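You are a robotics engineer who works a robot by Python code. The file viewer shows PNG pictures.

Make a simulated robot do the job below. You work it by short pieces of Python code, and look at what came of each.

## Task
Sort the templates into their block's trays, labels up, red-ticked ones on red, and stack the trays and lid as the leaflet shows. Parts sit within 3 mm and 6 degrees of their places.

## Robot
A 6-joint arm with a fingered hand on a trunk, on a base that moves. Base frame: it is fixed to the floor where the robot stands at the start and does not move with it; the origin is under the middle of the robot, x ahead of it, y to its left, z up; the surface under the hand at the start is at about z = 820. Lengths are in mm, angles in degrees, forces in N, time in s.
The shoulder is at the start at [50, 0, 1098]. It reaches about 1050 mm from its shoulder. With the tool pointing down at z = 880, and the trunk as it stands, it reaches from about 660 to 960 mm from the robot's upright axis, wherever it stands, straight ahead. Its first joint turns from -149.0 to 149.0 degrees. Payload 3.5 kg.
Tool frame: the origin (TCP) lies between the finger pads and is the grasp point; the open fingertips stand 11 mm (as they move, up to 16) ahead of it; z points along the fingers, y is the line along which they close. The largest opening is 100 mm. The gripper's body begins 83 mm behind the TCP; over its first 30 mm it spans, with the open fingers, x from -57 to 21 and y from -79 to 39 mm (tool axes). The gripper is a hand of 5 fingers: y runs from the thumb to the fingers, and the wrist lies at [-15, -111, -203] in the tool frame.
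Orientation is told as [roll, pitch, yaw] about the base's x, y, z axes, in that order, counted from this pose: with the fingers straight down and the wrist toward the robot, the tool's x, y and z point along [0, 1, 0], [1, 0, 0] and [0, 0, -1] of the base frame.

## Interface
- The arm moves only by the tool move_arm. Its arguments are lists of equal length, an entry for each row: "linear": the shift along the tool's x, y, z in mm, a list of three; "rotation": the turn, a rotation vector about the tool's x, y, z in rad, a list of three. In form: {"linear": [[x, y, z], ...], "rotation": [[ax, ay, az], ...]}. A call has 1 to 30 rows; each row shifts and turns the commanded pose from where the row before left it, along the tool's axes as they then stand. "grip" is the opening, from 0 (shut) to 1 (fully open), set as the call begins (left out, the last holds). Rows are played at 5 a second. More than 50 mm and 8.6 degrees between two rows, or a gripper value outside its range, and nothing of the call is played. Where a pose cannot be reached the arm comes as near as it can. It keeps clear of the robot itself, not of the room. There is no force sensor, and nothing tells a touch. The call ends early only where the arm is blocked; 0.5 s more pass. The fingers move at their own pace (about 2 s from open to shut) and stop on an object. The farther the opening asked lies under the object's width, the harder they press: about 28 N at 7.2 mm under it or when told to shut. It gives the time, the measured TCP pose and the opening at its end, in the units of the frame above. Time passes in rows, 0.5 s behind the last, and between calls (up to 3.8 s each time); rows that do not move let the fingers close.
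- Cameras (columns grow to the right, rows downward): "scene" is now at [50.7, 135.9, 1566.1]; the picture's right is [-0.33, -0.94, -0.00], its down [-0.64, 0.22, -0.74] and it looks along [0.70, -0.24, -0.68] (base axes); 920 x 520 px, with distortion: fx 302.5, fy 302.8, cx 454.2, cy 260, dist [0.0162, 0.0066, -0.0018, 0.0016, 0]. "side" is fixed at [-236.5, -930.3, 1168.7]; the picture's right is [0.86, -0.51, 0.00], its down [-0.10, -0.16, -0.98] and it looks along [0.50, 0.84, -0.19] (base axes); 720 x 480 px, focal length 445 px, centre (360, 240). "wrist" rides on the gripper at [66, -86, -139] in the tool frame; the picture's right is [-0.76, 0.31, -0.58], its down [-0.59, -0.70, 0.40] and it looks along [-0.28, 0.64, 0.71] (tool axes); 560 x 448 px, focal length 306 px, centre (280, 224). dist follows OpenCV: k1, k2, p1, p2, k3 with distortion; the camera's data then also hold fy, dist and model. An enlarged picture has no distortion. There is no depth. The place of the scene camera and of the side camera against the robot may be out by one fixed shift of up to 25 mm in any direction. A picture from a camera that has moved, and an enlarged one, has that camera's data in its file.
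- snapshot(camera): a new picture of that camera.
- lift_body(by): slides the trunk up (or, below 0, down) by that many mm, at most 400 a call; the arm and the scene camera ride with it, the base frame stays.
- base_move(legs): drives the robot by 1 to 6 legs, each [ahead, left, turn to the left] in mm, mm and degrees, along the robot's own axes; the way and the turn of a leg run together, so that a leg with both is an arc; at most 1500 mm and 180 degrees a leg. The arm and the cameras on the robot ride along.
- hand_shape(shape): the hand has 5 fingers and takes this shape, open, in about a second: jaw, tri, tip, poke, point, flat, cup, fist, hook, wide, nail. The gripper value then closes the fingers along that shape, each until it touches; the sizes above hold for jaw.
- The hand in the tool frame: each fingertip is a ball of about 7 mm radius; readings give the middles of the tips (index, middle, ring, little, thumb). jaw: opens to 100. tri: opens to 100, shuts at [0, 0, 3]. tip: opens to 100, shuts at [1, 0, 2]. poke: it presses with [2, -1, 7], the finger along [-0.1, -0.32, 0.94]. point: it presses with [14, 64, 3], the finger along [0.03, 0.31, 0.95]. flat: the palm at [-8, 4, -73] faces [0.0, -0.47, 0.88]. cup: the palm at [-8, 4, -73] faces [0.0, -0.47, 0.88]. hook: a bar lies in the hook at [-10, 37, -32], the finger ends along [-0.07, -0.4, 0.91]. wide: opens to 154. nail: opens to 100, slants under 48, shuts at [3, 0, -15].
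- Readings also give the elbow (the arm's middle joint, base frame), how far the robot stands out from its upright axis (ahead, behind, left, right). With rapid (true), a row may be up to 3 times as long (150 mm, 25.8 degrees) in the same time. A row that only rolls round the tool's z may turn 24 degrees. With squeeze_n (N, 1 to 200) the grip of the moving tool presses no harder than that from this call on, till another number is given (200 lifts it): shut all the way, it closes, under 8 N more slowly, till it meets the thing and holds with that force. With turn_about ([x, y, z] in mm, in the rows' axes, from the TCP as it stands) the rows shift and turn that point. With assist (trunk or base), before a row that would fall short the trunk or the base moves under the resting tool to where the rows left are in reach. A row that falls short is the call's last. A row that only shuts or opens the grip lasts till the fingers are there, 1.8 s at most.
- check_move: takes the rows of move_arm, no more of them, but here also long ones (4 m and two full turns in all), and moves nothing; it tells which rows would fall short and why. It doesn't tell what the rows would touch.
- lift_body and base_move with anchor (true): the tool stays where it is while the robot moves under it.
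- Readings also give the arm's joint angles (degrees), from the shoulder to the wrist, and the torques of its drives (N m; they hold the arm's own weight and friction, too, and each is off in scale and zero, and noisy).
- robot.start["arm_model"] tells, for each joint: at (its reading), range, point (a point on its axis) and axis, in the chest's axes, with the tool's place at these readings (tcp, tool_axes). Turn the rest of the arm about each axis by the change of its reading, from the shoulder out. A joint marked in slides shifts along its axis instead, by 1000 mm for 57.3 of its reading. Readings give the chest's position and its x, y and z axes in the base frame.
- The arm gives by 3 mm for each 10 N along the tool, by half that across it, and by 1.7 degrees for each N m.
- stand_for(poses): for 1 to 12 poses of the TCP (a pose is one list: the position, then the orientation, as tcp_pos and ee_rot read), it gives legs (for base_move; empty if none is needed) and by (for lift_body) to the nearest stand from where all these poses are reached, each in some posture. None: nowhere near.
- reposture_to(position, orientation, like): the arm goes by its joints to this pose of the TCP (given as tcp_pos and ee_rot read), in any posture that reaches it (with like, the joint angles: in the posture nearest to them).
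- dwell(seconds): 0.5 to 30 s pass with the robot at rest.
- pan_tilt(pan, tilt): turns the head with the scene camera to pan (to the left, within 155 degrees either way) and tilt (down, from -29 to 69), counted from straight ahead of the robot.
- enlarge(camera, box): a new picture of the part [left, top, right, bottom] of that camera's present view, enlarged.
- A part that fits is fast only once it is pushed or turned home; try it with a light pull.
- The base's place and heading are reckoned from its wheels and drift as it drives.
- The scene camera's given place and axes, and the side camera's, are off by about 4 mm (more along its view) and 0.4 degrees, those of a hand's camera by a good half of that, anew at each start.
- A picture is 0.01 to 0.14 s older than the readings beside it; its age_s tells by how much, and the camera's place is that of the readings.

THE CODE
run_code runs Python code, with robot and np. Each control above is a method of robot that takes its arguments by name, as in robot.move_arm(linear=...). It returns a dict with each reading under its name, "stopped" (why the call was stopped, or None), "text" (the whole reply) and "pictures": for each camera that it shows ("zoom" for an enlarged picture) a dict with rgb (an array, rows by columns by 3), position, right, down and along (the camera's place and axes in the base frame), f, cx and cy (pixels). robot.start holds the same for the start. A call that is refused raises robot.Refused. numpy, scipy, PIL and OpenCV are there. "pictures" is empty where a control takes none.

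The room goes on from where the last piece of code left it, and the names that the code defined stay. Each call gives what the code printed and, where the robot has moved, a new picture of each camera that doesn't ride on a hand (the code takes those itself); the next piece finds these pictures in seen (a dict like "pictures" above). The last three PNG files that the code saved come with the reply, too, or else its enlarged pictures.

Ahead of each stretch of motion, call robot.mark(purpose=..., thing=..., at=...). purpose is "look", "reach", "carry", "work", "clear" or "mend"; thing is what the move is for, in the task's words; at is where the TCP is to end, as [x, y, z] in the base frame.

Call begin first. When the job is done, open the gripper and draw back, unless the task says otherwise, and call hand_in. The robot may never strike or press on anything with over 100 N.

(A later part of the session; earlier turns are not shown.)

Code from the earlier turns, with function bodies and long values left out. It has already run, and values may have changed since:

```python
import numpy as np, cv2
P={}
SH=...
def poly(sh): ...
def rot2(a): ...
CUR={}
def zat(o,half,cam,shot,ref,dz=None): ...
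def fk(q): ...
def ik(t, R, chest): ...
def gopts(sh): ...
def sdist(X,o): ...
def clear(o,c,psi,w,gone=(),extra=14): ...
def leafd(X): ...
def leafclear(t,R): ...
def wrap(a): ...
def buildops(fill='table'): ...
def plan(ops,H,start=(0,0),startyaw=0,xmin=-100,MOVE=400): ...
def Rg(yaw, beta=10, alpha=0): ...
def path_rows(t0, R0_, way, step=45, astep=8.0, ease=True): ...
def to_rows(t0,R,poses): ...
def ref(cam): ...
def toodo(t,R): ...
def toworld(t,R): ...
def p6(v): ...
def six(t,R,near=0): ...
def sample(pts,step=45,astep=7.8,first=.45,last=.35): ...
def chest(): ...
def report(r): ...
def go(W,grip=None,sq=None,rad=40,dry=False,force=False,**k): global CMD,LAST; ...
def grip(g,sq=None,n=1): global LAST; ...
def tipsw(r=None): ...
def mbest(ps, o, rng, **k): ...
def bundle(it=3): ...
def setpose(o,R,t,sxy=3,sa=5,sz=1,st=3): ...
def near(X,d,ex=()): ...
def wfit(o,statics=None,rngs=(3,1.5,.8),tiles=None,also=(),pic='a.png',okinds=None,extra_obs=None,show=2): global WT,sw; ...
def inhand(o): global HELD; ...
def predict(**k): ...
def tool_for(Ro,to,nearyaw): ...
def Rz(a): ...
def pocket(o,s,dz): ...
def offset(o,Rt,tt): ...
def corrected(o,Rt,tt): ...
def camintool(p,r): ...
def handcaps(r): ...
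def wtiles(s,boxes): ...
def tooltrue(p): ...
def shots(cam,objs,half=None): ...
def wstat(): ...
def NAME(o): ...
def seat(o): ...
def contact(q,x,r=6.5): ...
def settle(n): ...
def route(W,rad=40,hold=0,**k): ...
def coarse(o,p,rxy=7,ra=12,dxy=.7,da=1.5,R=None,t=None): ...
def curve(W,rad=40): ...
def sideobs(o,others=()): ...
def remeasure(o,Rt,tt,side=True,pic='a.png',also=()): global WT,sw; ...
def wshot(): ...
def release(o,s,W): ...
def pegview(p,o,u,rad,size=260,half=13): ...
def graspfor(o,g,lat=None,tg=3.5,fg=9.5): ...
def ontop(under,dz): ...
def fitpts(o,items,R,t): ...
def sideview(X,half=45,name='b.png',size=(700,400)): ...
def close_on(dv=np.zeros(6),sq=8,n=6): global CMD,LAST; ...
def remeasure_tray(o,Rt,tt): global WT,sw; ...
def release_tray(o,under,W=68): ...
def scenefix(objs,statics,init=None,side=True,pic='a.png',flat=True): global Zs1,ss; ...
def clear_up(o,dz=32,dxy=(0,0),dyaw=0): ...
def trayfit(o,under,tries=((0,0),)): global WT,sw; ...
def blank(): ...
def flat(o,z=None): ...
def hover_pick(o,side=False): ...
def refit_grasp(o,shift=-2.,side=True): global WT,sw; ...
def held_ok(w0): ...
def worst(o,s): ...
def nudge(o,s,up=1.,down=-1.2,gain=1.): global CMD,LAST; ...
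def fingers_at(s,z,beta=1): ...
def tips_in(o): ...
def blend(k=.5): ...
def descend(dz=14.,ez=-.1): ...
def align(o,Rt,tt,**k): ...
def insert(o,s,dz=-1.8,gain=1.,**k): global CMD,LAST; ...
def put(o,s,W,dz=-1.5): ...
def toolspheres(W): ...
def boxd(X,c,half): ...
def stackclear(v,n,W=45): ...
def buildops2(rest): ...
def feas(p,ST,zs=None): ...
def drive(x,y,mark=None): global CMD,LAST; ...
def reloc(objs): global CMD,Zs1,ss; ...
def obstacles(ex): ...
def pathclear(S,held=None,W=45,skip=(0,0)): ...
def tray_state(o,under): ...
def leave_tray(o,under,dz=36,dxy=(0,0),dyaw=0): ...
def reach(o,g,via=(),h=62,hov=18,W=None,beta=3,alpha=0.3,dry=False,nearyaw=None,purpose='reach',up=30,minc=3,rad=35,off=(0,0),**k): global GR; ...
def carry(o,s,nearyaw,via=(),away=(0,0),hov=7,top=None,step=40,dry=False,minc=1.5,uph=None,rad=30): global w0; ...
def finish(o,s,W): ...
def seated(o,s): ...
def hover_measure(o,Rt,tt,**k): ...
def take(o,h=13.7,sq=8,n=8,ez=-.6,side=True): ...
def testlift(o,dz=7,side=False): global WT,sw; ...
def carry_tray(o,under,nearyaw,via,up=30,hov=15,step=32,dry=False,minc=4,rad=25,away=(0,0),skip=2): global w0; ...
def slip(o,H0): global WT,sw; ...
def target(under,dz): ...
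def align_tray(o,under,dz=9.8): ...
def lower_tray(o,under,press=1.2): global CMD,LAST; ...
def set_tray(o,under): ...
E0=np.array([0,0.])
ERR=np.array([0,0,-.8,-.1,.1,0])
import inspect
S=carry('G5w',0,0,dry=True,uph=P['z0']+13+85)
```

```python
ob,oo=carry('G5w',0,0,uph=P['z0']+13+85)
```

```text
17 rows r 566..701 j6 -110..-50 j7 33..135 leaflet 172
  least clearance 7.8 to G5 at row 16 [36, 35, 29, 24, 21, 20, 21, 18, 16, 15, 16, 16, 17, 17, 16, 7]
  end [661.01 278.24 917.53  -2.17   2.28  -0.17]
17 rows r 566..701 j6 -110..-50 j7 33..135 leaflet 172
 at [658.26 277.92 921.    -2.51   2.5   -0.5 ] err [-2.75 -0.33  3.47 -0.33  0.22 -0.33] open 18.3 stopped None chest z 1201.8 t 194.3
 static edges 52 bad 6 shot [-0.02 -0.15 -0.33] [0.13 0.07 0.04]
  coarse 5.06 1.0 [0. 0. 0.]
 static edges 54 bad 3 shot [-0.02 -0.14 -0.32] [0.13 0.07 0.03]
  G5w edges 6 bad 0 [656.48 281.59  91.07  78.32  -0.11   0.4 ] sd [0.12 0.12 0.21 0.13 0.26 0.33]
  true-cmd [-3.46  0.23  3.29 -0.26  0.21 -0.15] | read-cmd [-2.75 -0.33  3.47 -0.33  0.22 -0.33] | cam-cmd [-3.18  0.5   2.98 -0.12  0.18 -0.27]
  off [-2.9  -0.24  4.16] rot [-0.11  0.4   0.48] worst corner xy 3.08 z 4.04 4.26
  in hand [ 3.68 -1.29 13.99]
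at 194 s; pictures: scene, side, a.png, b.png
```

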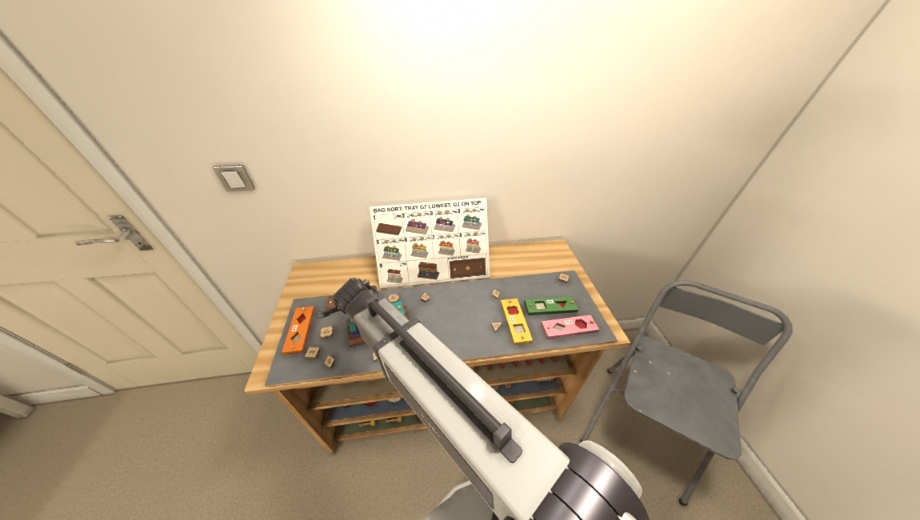

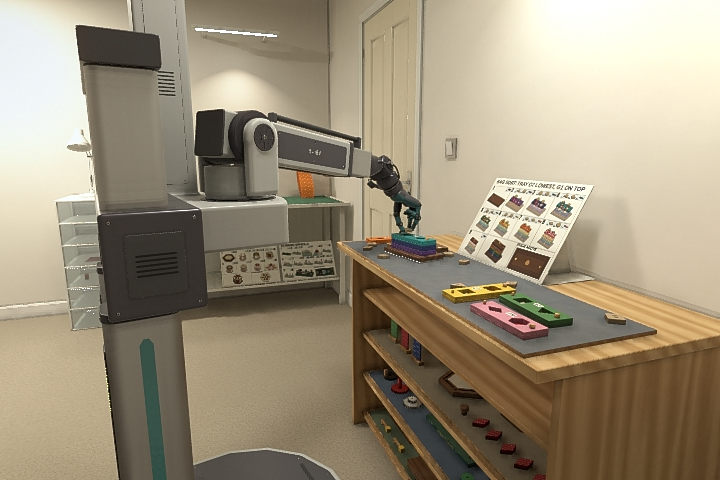

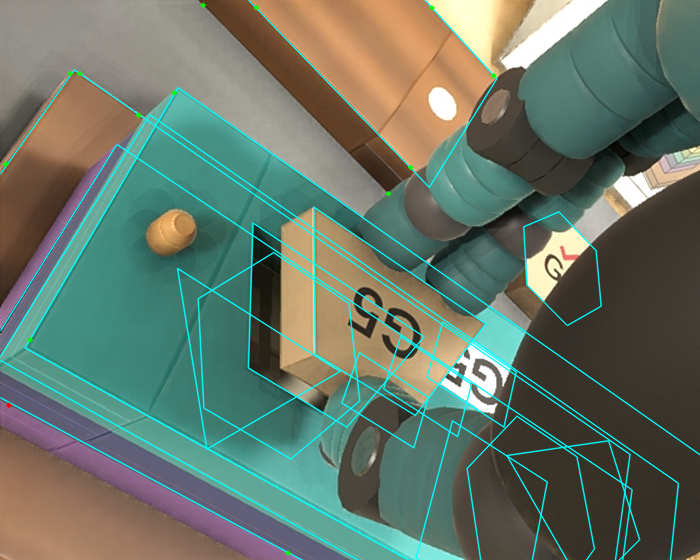

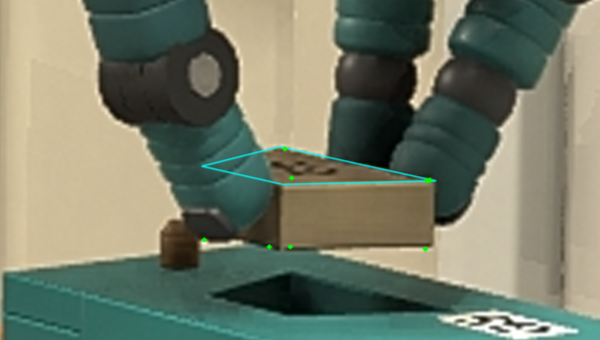

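```python
o,s='G5w',0
Rt,tt=pocket(o,s,3.0); ob,oo=align(o,Rt,tt); print('margin',worst(o,s))
```

```text
step [ 1.75  0.14 -8.16 -0.48 -0.13 -0.4 ]
1 rows r 570..570 j6 -49..-49 j7 35..35 leaflet 167
 at [659.06 278.42 912.2   -2.51   2.5   -0.5 ] err [-3.7   0.04  2.83  0.15  0.35  0.06] open 18.3 stopped None chest z 1201.8 t 195.0
 static edges 47 bad 5 shot [-0.57 -0.59 -0.2 ] [ 0.08  0.06 -0.03]
 static edges 49 bad 2 shot [-0.49 -0.61 -0.18] [ 0.08  0.08 -0.02]
  G5w edges 6 bad 0 [658.42 282.3   91.21  69.54  -0.02   0.  ] sd [0.11 0.1  0.19 0.11 0.22 0.32]
  true-cmd [-3.13  0.7   2.46  0.18  0.32  0.21] | read-cmd [-3.7   0.04  2.83  0.15  0.35  0.06] | cam-cmd [-2.4  -0.3   2.39  0.28  0.38  0.15]
  off [-0.96  0.46 -0.62] rot [-0.02  0.    0.62] worst corner xy 1.32 z -0.63 -0.61
  in hand [ 3.76 -1.43 13.77]
margin -0.0691671371459961
at 195 s; pictures: scene, side, a.png
```

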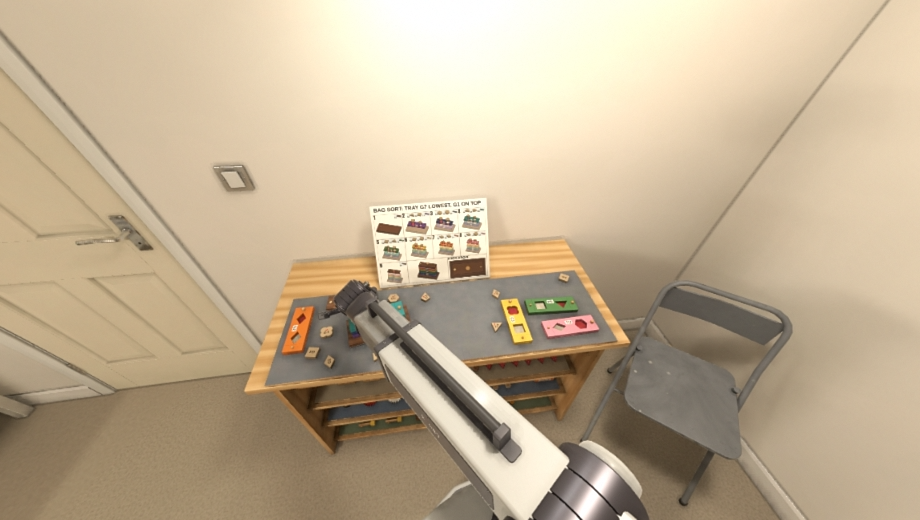

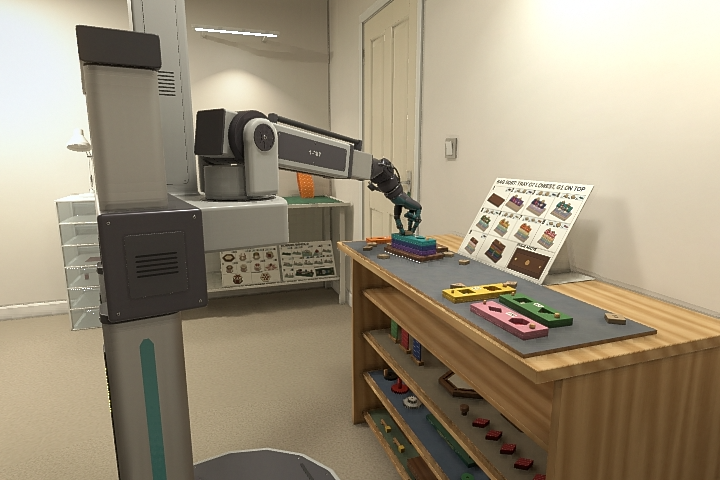

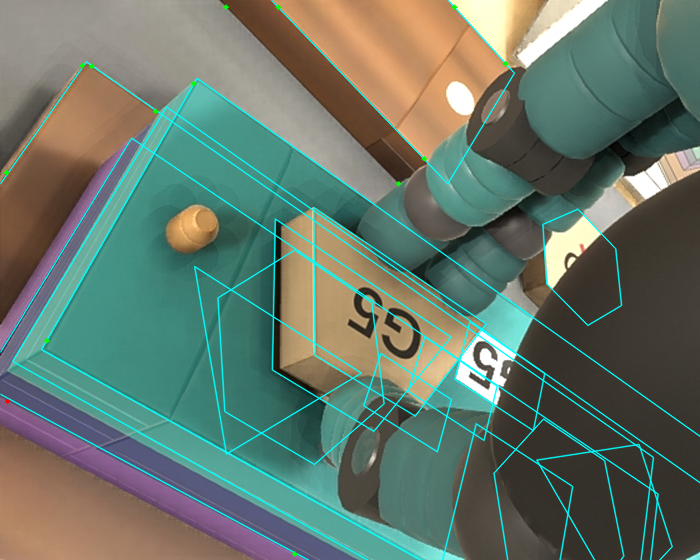

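```python
E0[:]=[-3.1,.6]
r=put('G5w',0,38)
```

```text
step [ 0.91 -0.44 -3.88 -0.62  0.   -0.  ]
 at [661.26 278.82 908.4   -3.21   2.2   -0.7 ] err [-2.41  0.88  2.91  0.07  0.05 -0.14] open 18.3 stopped None chest z 1201.6 t 195.7
 static edges 49 bad 5 shot [-0.47  0.09  0.07] [-0.05 -0.03 -0.1 ]
 static edges 49 bad 1 shot [-0.33  0.08  0.12] [-0.04 -0.   -0.09]
  G5w edges 5 bad 0 [660.22 282.02  90.56  66.4    0.14  -0.31] sd [0.11 0.11 0.2  0.11 0.24 0.33]
  true-cmd [-2.43  0.94  3.25 -0.03 -0.   -0.25] | read-cmd [-2.41  0.88  2.91  0.07  0.05 -0.14] | cam-cmd [-2.49  0.47  4.23 -0.05  0.1  -0.24]
  off [ 0.84  0.19 -0.76] rot [ 0.14 -0.31 -0.03] worst corner xy 0.87 z -0.86 -0.65
  in hand [ 3.6  -1.41 13.85]
  margin to the pocket wall 0.15
 at [661.96 278.62 906.2   -3.31   2.2   -0.8 ] err [-1.71  0.68  0.71 -0.03  0.05 -0.24] open 41.1 stopped None chest z 1201.4 t 197.4
 tips [[9.6, 25.9, 3.4], [-8.1, 26.3, 3.9], [0.1, -32.7, 3.1]]
 static edges 49 bad 3 shot [ 0.4  -0.45  0.25] [0.06 0.1  0.02]
  G5w edges 4 bad 1 [658.66 281.73  89.11  55.37  -0.42   1.07] sd [0.09 0.1  0.17 0.08 0.2  0.26]
  true-cmd [-1.87  0.91  1.66 -0.03  0.01 -0.12] | read-cmd [-1.71  0.68  0.71 -0.03  0.05 -0.24] | cam-cmd [-2.74  1.16  2.55 -0.06  0.06 -0.23]
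  off [-0.81 -0.    0.21] rot [-0.43  1.07 -1.39] worst corner xy 1.36 z -0.17 0.51
at 197 s; pictures: scene, side, a.png
```

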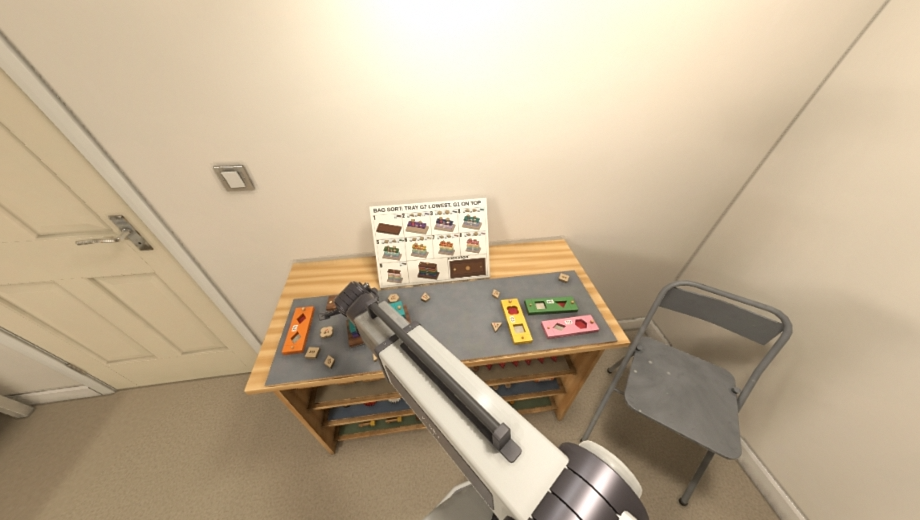

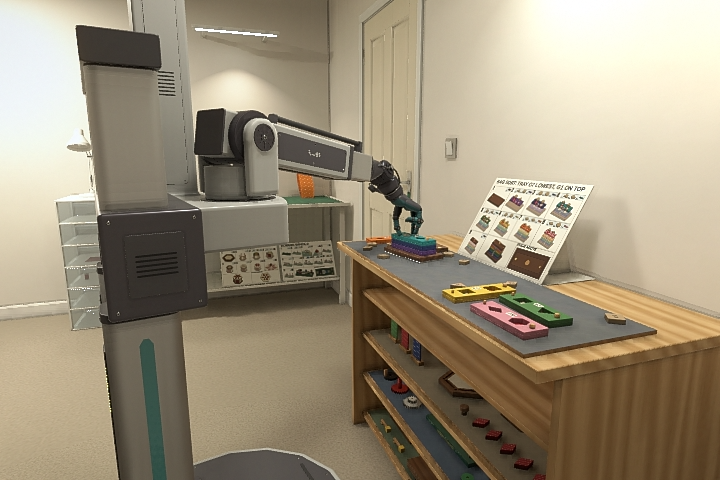

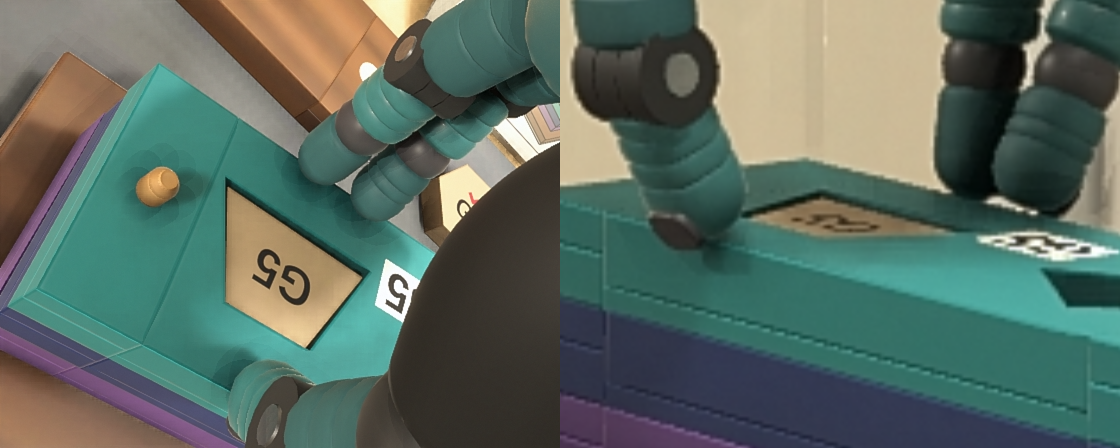

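```python
seated('G5w',0)
E0[:]=[-1.5,.6]; ERR[:3]=[-1.5,.6,0]
print(gopts(SH['G5r']))
S=reach('G5r',301,up=22,via=[np.array([700,140,P['z0']+13+85,-45,3,.3])],dry=True); print(np.round(S,1))
```

```text
[(np.float64(301.0808147393084), array([-4.85, -2.24]), np.float64(23.92139339838058), 'kite'), (np.float64(58.91918526069163), array([-4.85,  2.24]), np.float64(23.92139339838058), 'kite')]
grasp [723.08  67.35] -71.59267797174886 opening 37.9
12 rows r 570..679 j6 -79..-51 j7 36..88 leaflet 67
  least clearance 8.3 to G5r at row 11 [20, 20, 20, 19, 12, 17, 23, 36, 48, 22, 8]
[[664.6 274.5 922.3  -4.3   2.2  -0.5]
 [670.3 252.9 927.1 -10.8   2.3  -0.4]
 [676.6 228.9 927.1 -18.1   2.5  -0.3]
 [682.9 204.9 926.9 -25.4   2.6  -0.1]
 [689.2 180.9 926.7 -32.6   2.7   0. ]
 [695.6 157.2 925.9 -39.9   2.9   0.2]
 [702.1 135.  923.  -47.2   2.9   0.3]
 [708.8 114.  918.1 -54.4   3.    0.3]
 [715.5  93.8 911.7 -61.7   2.9   0.3]
 [722.2  73.7 899.2 -69.    2.9   0.3]
 [724.6  66.8 873.  -71.5   2.9   0.3]
 [724.6  66.8 858.4 -71.5   2.9   0.3]]
at 197 s; pictures: none, as the robot has not moved
```

```python
r=reach('G5r',301,up=24,via=[np.array([700,140,P['z0']+13+88,-45,3,.3])]); ob=hover_pick('G5r',side=True)
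```

```text
grasp [723.08  67.35] -71.59267797174886 opening 37.9
12 rows r 569..679 j6 -79..-51 j7 35..88 leaflet 67
  least clearance 8.3 to G5r at row 11 [22, 22, 22, 21, 15, 19, 24, 36, 48, 22, 8]
12 rows r 569..679 j6 -79..-51 j7 35..88 leaflet 67
 at [722.2   67.62 861.6  -71.51   2.9    0.1 ] err [-2.38  0.87  3.24 -0.01 -0.   -0.2 ] open 36.9 stopped None chest z 1201.8 t 200.3
 static edges 2 bad 0 shot [-0.39 -0.13  1.16] [ 0.02  0.04 -0.11]
  G5r edges 5 bad 0 [727.35  71.98 -12.85   0.     0.     0.  ] sd [0.18 0.14 0.18 0.   0.   0.  ]
  true-cmd [-2.27 -0.14  1.66 -0.12 -0.1  -0.11] | read-cmd [-2.38  0.87  3.24 -0.01 -0.   -0.2 ] | cam-cmd [-2.72 -0.08  2.34 -0.07 -0.02 -0.04]
at 200 s; pictures: scene, side, a.png
```

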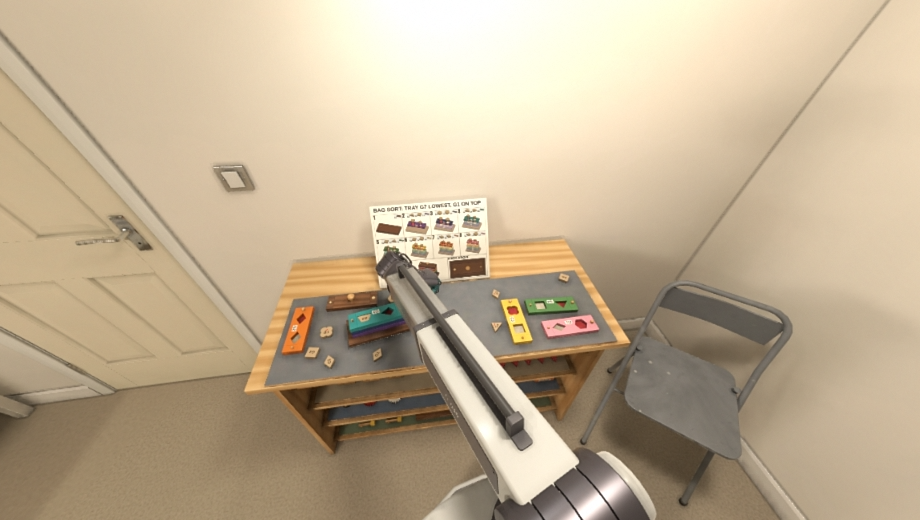

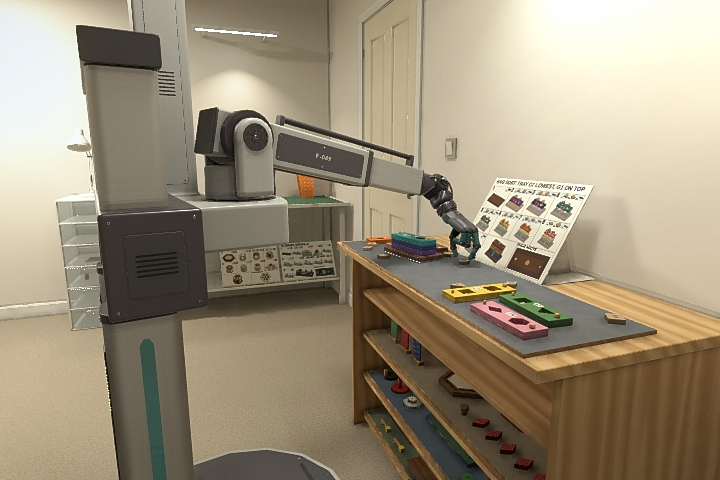

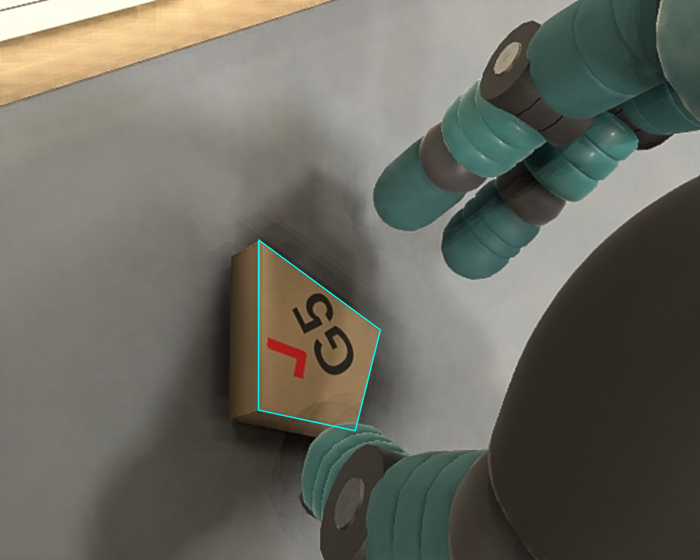

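```python
q=poly(SH['G5r']); print(q)
for a,b in zip(q,np.roll(q,-1,0)):
    e=b-a; print(np.round(np.degrees(np.arctan2(-e[0],e[1]))%360,1), np.linalg.norm(e).round(1))
g0=301.08; ey=rot2(g0)@[1,0]; ex=rot2(g0)@[0,1]; print(np.c_[q@ex,q@ey], np.array([-4.85,-2.24])@ex)
blank()
```

```text
[[-17.53   0.  ]
 [ -4.51 -16.01]
 [ 22.04   0.  ]
 [ -4.51  16.01]]
219.1 20.6
301.1 31.0
58.9 31.0
140.9 20.6
[[-15.01  -9.05]
 [-12.13  11.38]
 [ 18.88  11.38]
 [  4.4  -16.04]] -5.310134646916278
at 200 s; pictures: a.png
```

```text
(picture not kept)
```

```python
GR=('G5r',301,{'lat':-2.5},3,.3); E0[:]=[-1.8,.2]
ob,oo=take('G5r',13.7,8,8,ez=.6)
```

```text
step [  3.06   2.16 -16.9   -0.16   0.2    0.11]
3 rows r 681..687 j6 -77..-77 j7 88..89 leaflet 56
 at [726.2   68.23 843.6  -71.51   2.9    0.1 ] err [-1.44 -0.69  2.14  0.14 -0.2  -0.31] open 36.9 stopped None chest z 1201.8 t 201.5
 static edges 8 bad 0 shot [-0.77 -0.06  0.05] [ 0.01  0.11 -0.07]
  true-cmd [-1.31 -0.54  1.72  0.12 -0.31 -0.23] | read-cmd [-1.44 -0.69  2.14  0.14 -0.2  -0.31] | cam-cmd [-2.55 -1.49  2.72  0.12 -0.18 -0.24]
  to grasp [ 0.63 -0.64] height 14.82
 at [726.4   68.03 841.9  -71.51   2.9    0.1 ] err [-1.24 -0.89  1.89  0.14 -0.2  -0.31] open 20.4 stopped None chest z 1201.8 t 203.8
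 tips [[8.7, 16.0, 3.2], [-9.6, 16.5, 3.2], [-0.5, -18.6, 3.4]]
 static edges 3 bad 0 shot [-0.59 -0.34 -0.5 ] [ 0.    0.04 -0.03]
  coarse 4.3 -1.5 [ 1.4 -4.2  0. ]
 static edges 3 bad 0 shot [-0.71 -0.32 -0.4 ] [ 0.05 -0.01 -0.06]
  G5r edges 4 bad 0 [728.59  69.51 -13.36   0.25  -0.17   0.16] sd [0.23 0.28 0.36 0.11 0.35 0.46]
  true-cmd [-0.61  0.11  1.73 -0.   -0.21 -0.29] | read-cmd [-1.24 -0.89  1.89  0.14 -0.2  -0.31] | cam-cmd [-1.21 -0.07  1.71 -0.   -0.19 -0.28]
  in hand [ 2.29  0.07 13.03]
  tips in part [[14.2, -10.0, 9.5], [-1.1, -20.0, 10.3], [-11.8, 14.6, 9.8]]
at 204 s; pictures: scene, side, a.png
```

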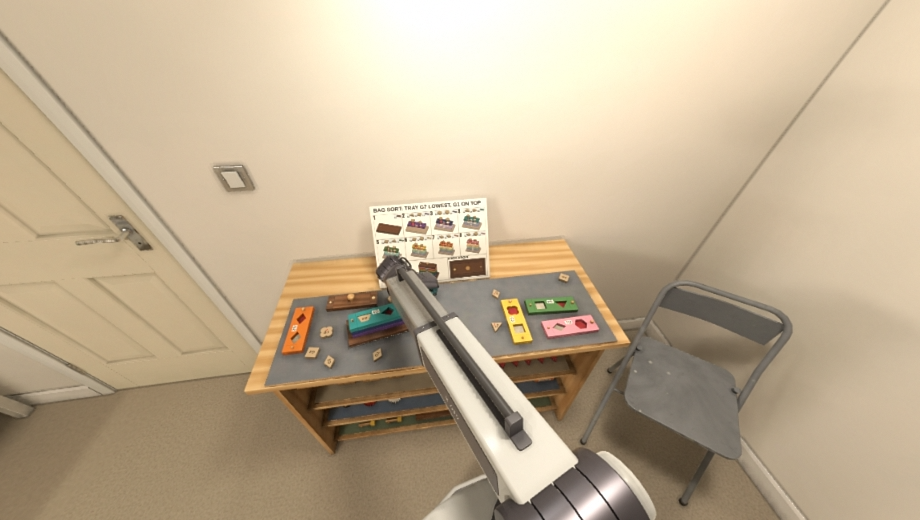

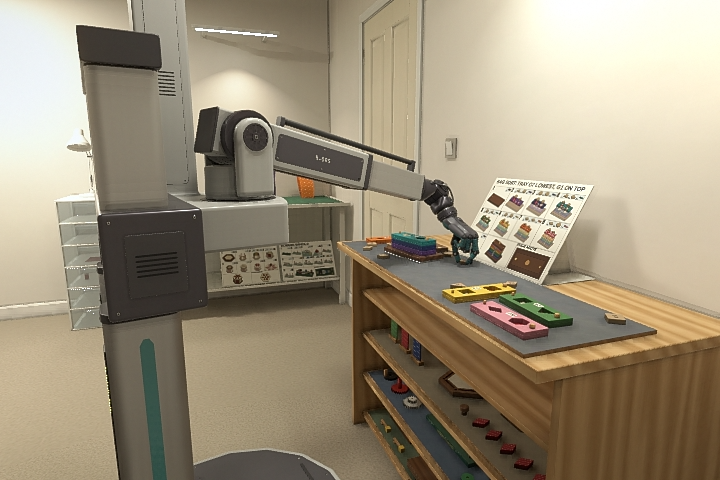

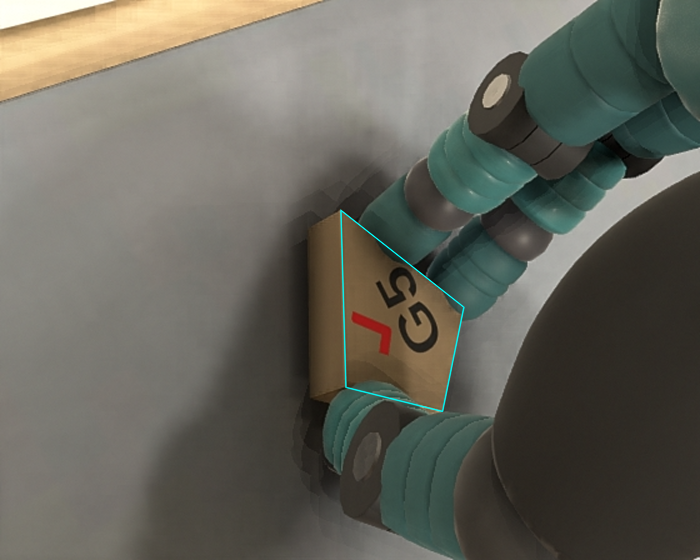

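```python
ERR[:3]=[-2.2,.4,1.8]
ob,oo=carry('G5r',0,31,uph=P['z0']+13+85)
```

```text
17 rows r 550..683 j6 -80..-46 j7 -32..88 leaflet 64
  least clearance 5.2 to G5 at row 16 [60, 62, 57, 49, 42, 35, 29, 23, 19, 14, 14, 15, 15, 14, 15, 5]
  end [663.19 205.4  913.84  32.32   2.58   0.24]
17 rows r 550..683 j6 -80..-46 j7 -32..88 leaflet 64
 at [660.38 203.72 915.8   32.39   3.     0.1 ] err [-2.81 -1.68  1.96  0.08  0.42 -0.14] open 20.4 stopped None chest z 1201.8 t 207.7
 static edges 60 bad 4 shot [-0.26 -0.06  0.31] [ 0.   -0.04 -0.12]
  coarse 5.61 -1.0 [-0.5 -0.5  0. ]
 static edges 62 bad 4 shot [-0.25 -0.08  0.3 ] [ 0.01 -0.04 -0.12]
  G5r edges 4 bad 0 [659.03 206.36  90.15  74.51  -0.54   0.16] sd [0.17 0.09 0.36 0.15 0.51 0.32]
  true-cmd [-3.09 -0.46  2.18  0.05  0.33 -0.19] | read-cmd [-2.81 -1.68  1.96  0.08  0.42 -0.14] | cam-cmd [-3.55  0.44  3.03  0.22  0.33 -0.13]
  off [-1.07 -0.87  0.35] rot [-0.54  0.16 -0.35] worst corner xy 1.46 z 0.14 0.52
  in hand [ 2.44 -0.13 13.04]
at 208 s; pictures: scene, side, a.png, b.png
```

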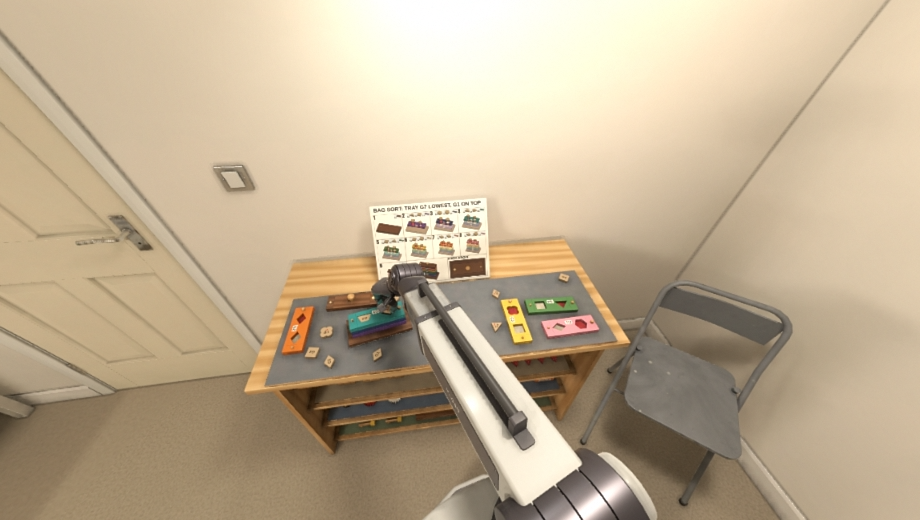

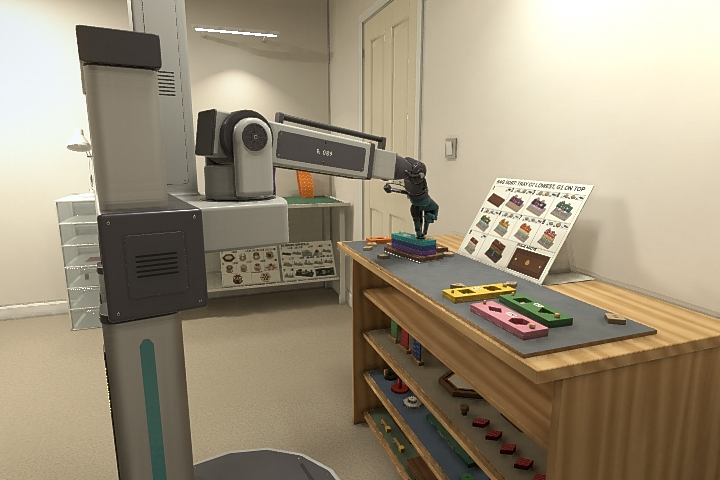

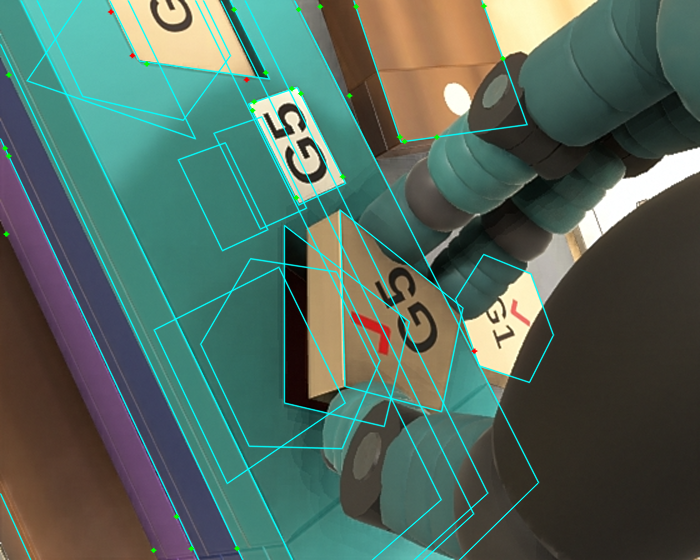

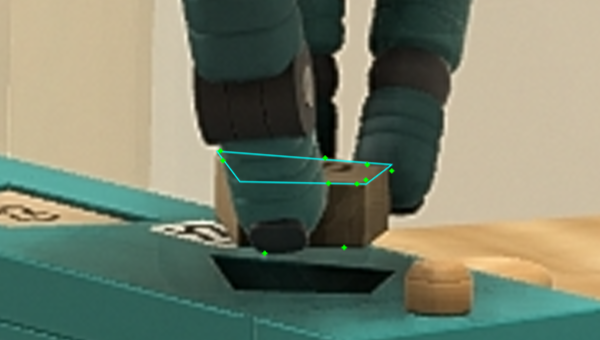

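```python
E0[:]=[-2.7,-.1]
r=finish('G5r',0,38)
```

```text
step [ 0.89  0.61 -6.36  0.35 -0.37 -0.42]
1 rows r 557..557 j6 -47..-47 j7 -33..-33 leaflet 161
 at [660.58 205.12 908.5   32.49   2.7   -0.3 ] err [-3.5  -0.88  1.02 -0.18  0.5  -0.11] open 20.4 stopped None chest z 1201.8 t 208.4
 static edges 58 bad 4 shot [0.26 0.58 0.21] [-0.   -0.06 -0.09]
 static edges 59 bad 3 shot [0.33 0.58 0.23] [-0.   -0.04 -0.09]
  G5r edges 4 bad 0 [660.84 207.01  89.95  67.08  -0.4    0.02] sd [0.16 0.09 0.34 0.14 0.48 0.32]
  true-cmd [-2.32 -0.5   1.22 -0.32  0.43 -0.18] | read-cmd [-3.5  -0.88  1.02 -0.18  0.5  -0.11] | cam-cmd [-1.69  1.24  1.67 -0.3   0.42 -0.14]
  off [ 0.74 -0.22 -1.08] rot [-0.4   0.01 -0.56] worst corner xy 0.98 z -1.23 -0.96
  in hand [ 2.36 -0.05 13.16]
  margin 0.27
step [-0.6   0.08 -1.42  0.56 -0.    0.  ]
 at [660.98 205.02 908.    33.39   2.3    0.1 ] err [-2.5  -1.07  1.94  0.17  0.1   0.29] open 20.4 stopped None chest z 1201.9 t 209.1
 static edges 61 bad 3 shot [-0.05 -0.36 -0.08] [ 0.08 -0.07 -0.15]
 static edges 62 bad 3 shot [-0.04 -0.37 -0.09] [ 0.08 -0.07 -0.15]
  G5r edges 4 bad 0 [659.63 207.43  90.38  66.41  -0.56   0.41] sd [0.15 0.08 0.33 0.12 0.46 0.31]
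  true-cmd [-2.91 -0.14  2.08 -0.07  0.15  0.2 ] | read-cmd [-2.5  -1.07  1.94  0.17  0.1   0.29] | cam-cmd [-3.28  0.64  1.83  0.04  0.25  0.16]
  off [-0.47  0.21 -0.75] rot [-0.56  0.41 -0.12] worst corner xy 0.55 z -0.96 -0.58
  in hand [ 2.3   0.02 13.28]
  margin to the pocket wall 0.46
 at [660.78 204.72 908.1   33.39   2.3    0.2 ] err [-2.7  -1.37  2.04  0.17  0.1   0.39] open 40.1 stopped None chest z 1201.9 t 211.6
 tips [[8.3, 25.7, 4.3], [-9.1, 26.3, 2.9], [0.6, -28.7, 3.7]]
 static edges 65 bad 3 shot [ 0.12 -0.75  0.02] [ 0.13 -0.02 -0.1 ]
  G5r edges 4 bad 0 [659.21 207.06  89.88  55.32  -0.3    0.44] sd [0.13 0.09 0.23 0.11 0.32 0.27]
  true-cmd [-2.9  -0.26  2.27 -0.06  0.16  0.37] | read-cmd [-2.7  -1.37  2.04  0.17  0.1   0.39] | cam-cmd [-3.36  0.32  1.99  0.03  0.25  0.25]
  off [-0.53 -0.31  0.15] rot [-0.31  0.44 -0.54] worst corner xy 0.76 z 0.04 0.3
at 212 s; pictures: scene, side, a.png
```

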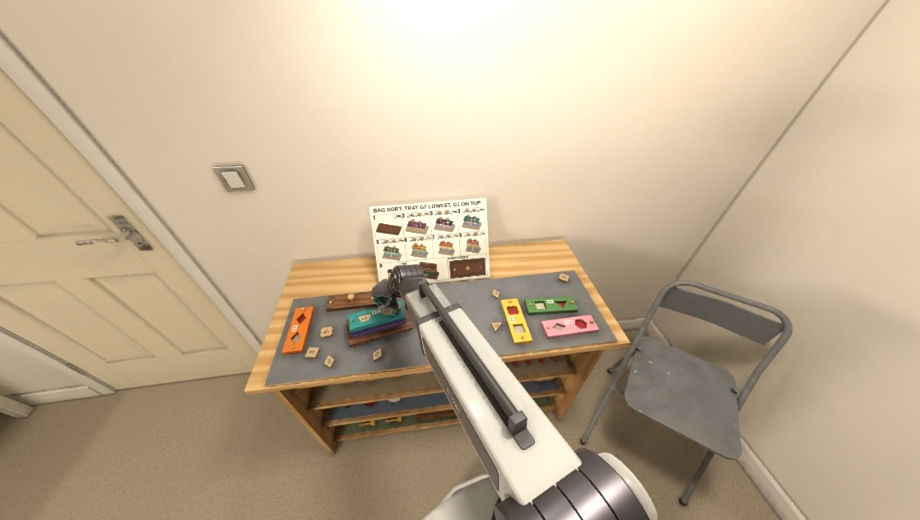

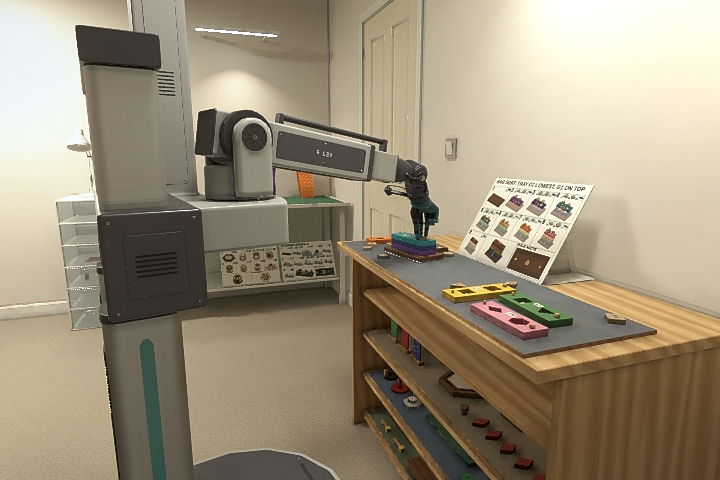

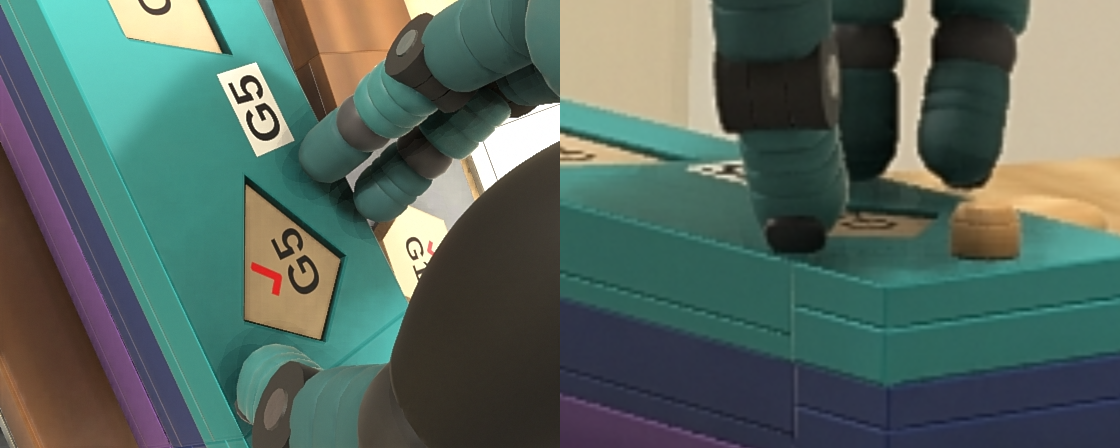

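```python
seated('G5r',0)
ERR[:3]=[-1.5,0,.8]; E0[:]=[-1.5,0]
S=reach('G4',270,up=24,tg=5,fg=7,hov=22,beta=3,via=[np.array([640,90,P['z0']+13+92,22,3,.3])],dry=True); print(np.round(S,1))
```

```text
grasp [ 548.29 -329.94] -14.66050226062714 opening 70.5
15 rows r 497..568 j6 -49..-43 j7 -39..-32 leaflet 156
  least clearance 10.5 to G4 at row 14 [24, 27, 61, 103, 107, 82, 70, 63, 51, 49, 52, 47, 24, 10]
[[ 662.7  202.3  924.8   32.9    2.2   -0.2]
 [ 654.9  163.8  931.3   29.1    2.5   -0. ]
 [ 646.1  120.   932.5   24.9    2.8    0.2]
 [ 637.    76.3  932.1   20.8    3.     0.3]
 [ 627.7   32.7  929.3   17.     3.     0.3]
 [ 618.3  -10.9  926.1   13.2    3.     0.3]
 [ 609.9  -54.7  923.     9.4    3.     0.3]
 [ 599.6  -98.1  919.9    5.6    3.     0.3]
 [ 590.2 -141.6  916.8    1.8    2.9    0.3]
 [ 580.9 -185.2  913.7   -2.     2.9    0.3]
 [ 571.5 -228.8  910.6   -5.8    2.9    0.3]
 [ 562.2 -272.4  907.5   -9.6    2.9    0.3]
 [ 552.9 -315.6  901.8  -13.3    2.9    0.3]
 [ 549.8 -329.9  877.2  -14.6    2.9    0.3]
 [ 549.8 -329.9  861.6  -14.6    2.9    0.3]]
at 212 s; pictures: none, as the robot has not moved
```

```python
r=reach('G4',270,up=24,tg=5,fg=7,hov=22,beta=3,via=[np.array([640,90,P['z0']+13+92,22,3,.3])]); ob=hover_pick('G4',side=True)
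```

```text
grasp [ 548.29 -329.94] -14.66050226062714 opening 70.5
15 rows r 497..568 j6 -49..-43 j7 -39..-32 leaflet 156
  least clearance 10.5 to G4 at row 14 [24, 27, 61, 103, 107, 82, 70, 63, 51, 49, 52, 47, 24, 10]
15 rows r 497..568 j6 -49..-43 j7 -39..-32 leaflet 156
 at [ 547.24 -328.76  866.    -14.41    3.     -0.1 ] err [-2.55  1.18  4.44  0.15  0.1  -0.4 ] open 69.0 stopped None chest z 1201.9 t 215.7
 static edges 23 bad 0 shot [-1.11  0.75 -0.12] [0.06 0.02 0.04]
  G4 edges 14 bad 1 [ 546.7  -329.56   75.3     0.      0.      0.  ] sd [0.05 0.05 0.05 0.   0.   0.  ]
  true-cmd [-3.63  2.63  3.13  0.15  0.16 -0.26] | read-cmd [-2.55  1.18  4.44  0.15  0.1  -0.4 ] | cam-cmd [-2.71  2.94  3.68  0.14  0.15 -0.26]
at 216 s; pictures: scene, side, a.png
```

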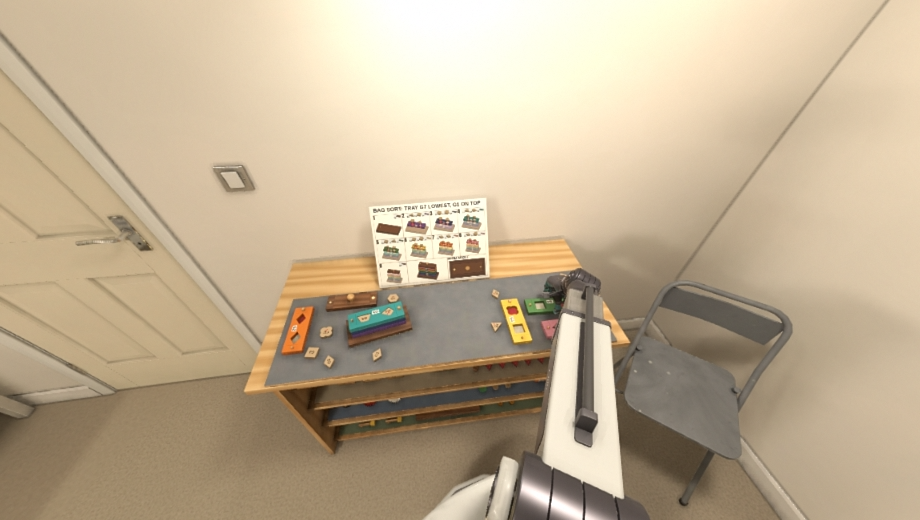

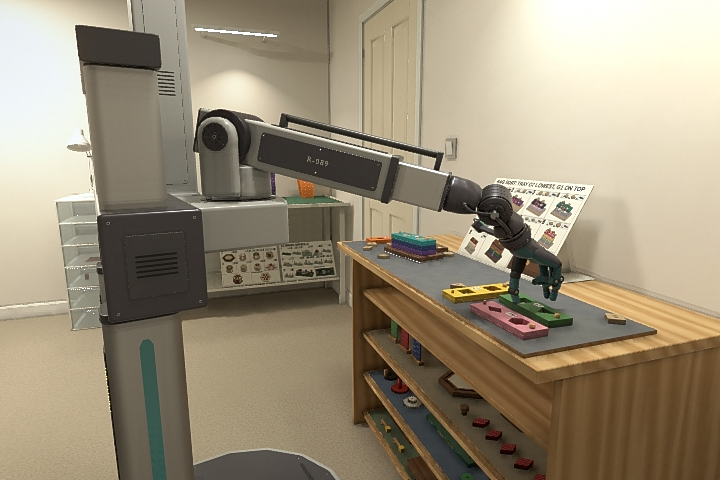

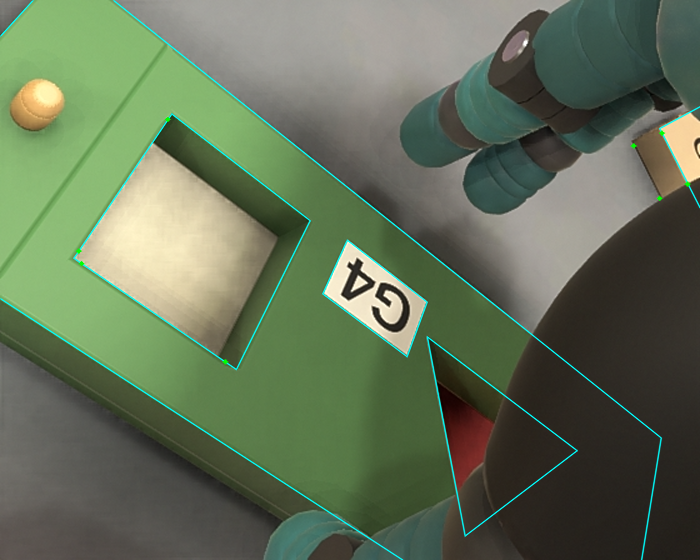

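```python
E0[:]=[-3,1.9]
ob,oo=take('G4',13.3,200,7,ez=1.8)
```

```text
step [  1.69  -2.16 -21.7   -0.29  -0.06   0.26]
3 rows r 569..576 j6 -43..-42 j7 -39..-39 leaflet 205
 at [ 548.54 -331.06  841.3   -14.91    2.9     0.6 ] err [-2.94  1.04  1.44 -0.06  0.06  0.04] open 69.0 stopped None chest z 1201.9 t 216.6
 static edges 32 bad 0 shot [ 0.36 -0.11 -1.21] [0.01 0.05 0.01]
  true-cmd [-3.45  1.45  1.87 -0.1   0.09  0.02] | read-cmd [-2.94  1.04  1.44 -0.06  0.06  0.04] | cam-cmd [-2.83  0.99  0.28 -0.18  0.16 -0.09]
  to grasp [-0.26 -0.67] height 13.37
 at [ 548.64 -331.26  844.2   -15.01    3.1     0.7 ] err [-2.84  0.84  4.34 -0.16  0.26  0.14] open 44.6 stopped None chest z 1201.9 t 219.4
 tips [[8.4, 30.0, 4.0], [-7.4, 30.2, 3.4], [1.3, -36.2, 3.9]]
 static edges 17 bad 0 shot [-0.63  0.51  0.13] [0.03 0.05 0.08]
 static edges 18 bad 0 shot [-0.58  0.66  0.28] [0.01 0.11 0.02]
  G4 edges 14 bad 0 [ 545.6  -329.16   74.86    0.13   -0.04   -0.25] sd [0.06 0.05 0.06 0.04 0.04 0.07]
  true-cmd [-3.7   1.46  2.97 -0.12  0.12  0.15] | read-cmd [-2.84  0.84  4.34 -0.16  0.26  0.14] | cam-cmd [-3.48  1.48  3.59 -0.17  0.11 -0.  ]
  in hand [ 1.61 -2.31 14.31]
  tips in part [[7.4, -32.5, 9.4], [-8.3, -32.7, 10.8], [0.1, 33.7, 11.0]]
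at 219 s; pictures: scene, side, a.png
```

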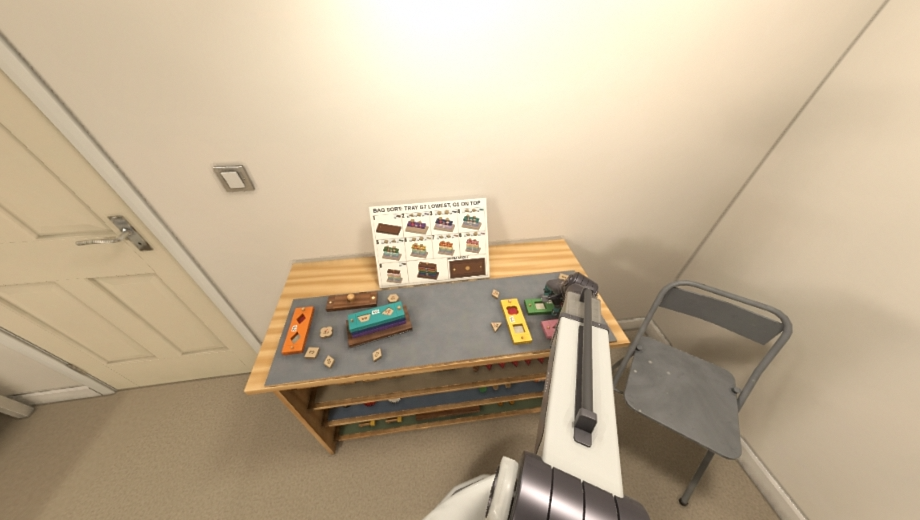

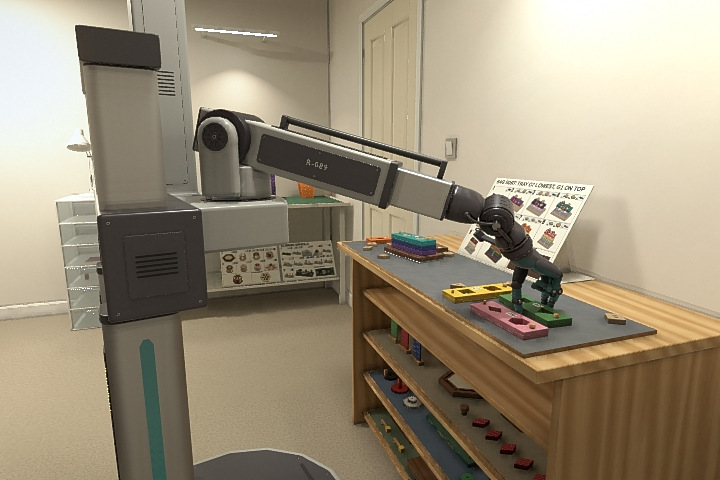

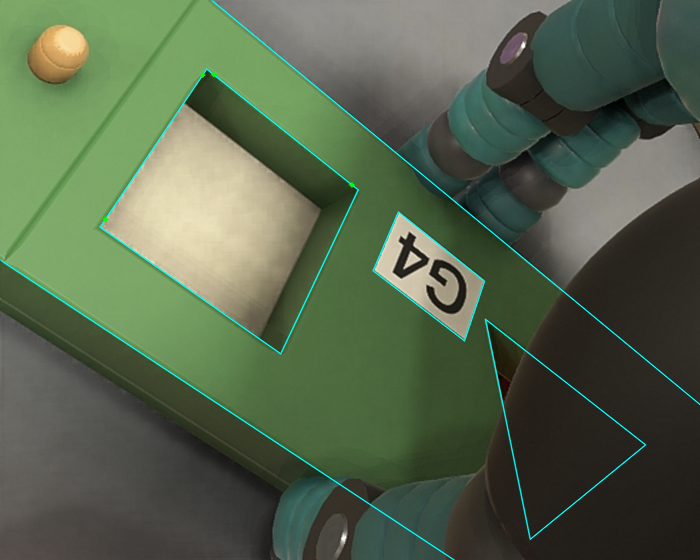

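```python
ERR[:3]=[-2.5,.3,1.2]; E0[:]=[-2.6,.3]
S=carry_tray('G4','G5',0,[(575,-200,62,-11),(640,90,95,-2)],up=38,dry=True); print(np.round(S,1))
```

```text
22 rows r 497..572 j6 -50..-43 j7 -38..24 leaflet 149
  least clearance 5.2 to G5peg at row 21 [20, 24, 30, 35, 39, 42, 46, 55, 68, 75, 70, 43, 21, 18, 19, 19, 19, 17, 12, 5]
[[ 551.5 -332.1  853.8  -14.8    2.8    0.6]
 [ 553.3 -321.7  877.6  -14.5    2.8    0.6]
 [ 558.5 -292.5  885.6  -13.7    2.9    0.7]
 [ 563.9 -262.6  891.4  -12.8    2.9    0.8]
 [ 569.2 -232.8  897.3  -12.     2.9    0.9]
 [ 574.7 -202.9  902.7  -11.1    2.9    0.9]
 [ 581.1 -172.9  906.7  -10.2    2.9    1. ]
 [ 588.5 -143.2  910.2   -9.2    2.9    1. ]
 [ 599.6 -114.6  913.6   -8.3    2.9    1. ]
 [ 609.   -85.4  917.    -7.4    2.9    1. ]
 [ 616.8  -55.7  920.3   -6.5    2.9    1. ]
 [ 622.9  -25.6  923.7   -5.5    2.9    1. ]
 [ 627.2    4.8  927.    -4.6    2.9    1. ]
 [ 629.8   35.3  930.4   -3.7    2.9    1. ]
 [ 634.5   65.6  933.9   -2.8    2.9    1. ]
 [ 640.7   95.7  936.    -1.9    2.9    1. ]
 [ 645.8  126.2  935.7   -1.4    2.9    1. ]
 [ 650.6  156.7  934.9   -0.8    2.9    1. ]
 [ 655.5  187.2  934.1   -0.3    2.9    1. ]
 [ 660.3  217.6  933.3    0.2    2.9    1. ]
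 [ 663.7  238.9  931.4    0.6    2.9    1. ]
 [ 664.5  243.8  923.7    0.7    2.9    1. ]]
at 219 s; pictures: none, as the robot has not moved
```

```python
H0=HELD
ob,oo=carry_tray('G4','G5',0,[(575,-200,62,-11),(640,90,95,-2)],up=38); print('slip',HELD[2]-H0[2]); d=tray_state('G4','G5')
```

```text
22 rows r 497..572 j6 -50..-43 j7 -38..24 leaflet 149
  least clearance 5.2 to G5peg at row 21 [20, 24, 30, 35, 39, 42, 46, 55, 68, 75, 70, 43, 21, 18, 19, 19, 19, 17, 12, 5]
22 rows r 497..572 j6 -50..-43 j7 -38..24 leaflet 149
 at [662.01 244.12 925.8    0.59   3.2    1.  ] err [-2.46  0.35  2.15 -0.1   0.32  0.03] open 43.3 stopped None chest z 1200.3 t 225.0
 static edges 33 bad 3 shot [-0.04 -0.41  0.65] [ 0.01 -0.02  0.03]
 static edges 32 bad 2 shot [-0.   -0.68  0.61] [ 0.05 -0.02  0.06]
  G4 edges 14 bad 0 [660.95 245.84  90.57  82.94  -0.2   -0.08] sd [0.08 0.07 0.07 0.04 0.04 0.08]
  true-cmd [-1.07  1.3   2.16 -0.13  0.35  0.07] | read-cmd [-2.46  0.35  2.15 -0.1   0.32  0.03] | cam-cmd [-1.23  2.08  2.51 -0.16  0.25  0.01]
  off [1.54 0.92 0.78] rot [-0.2  -0.08  0.15] worst corner xy 2.03 z 0.44 1.12
  in hand [ 1.6  -2.18 14.48]
slip [-0.01  0.13  0.17]
  at pegs [[1.73, 0.92, 16.04], [1.35, 0.92, 15.52]]
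at 225 s; pictures: scene, side, a.png, b.png
```

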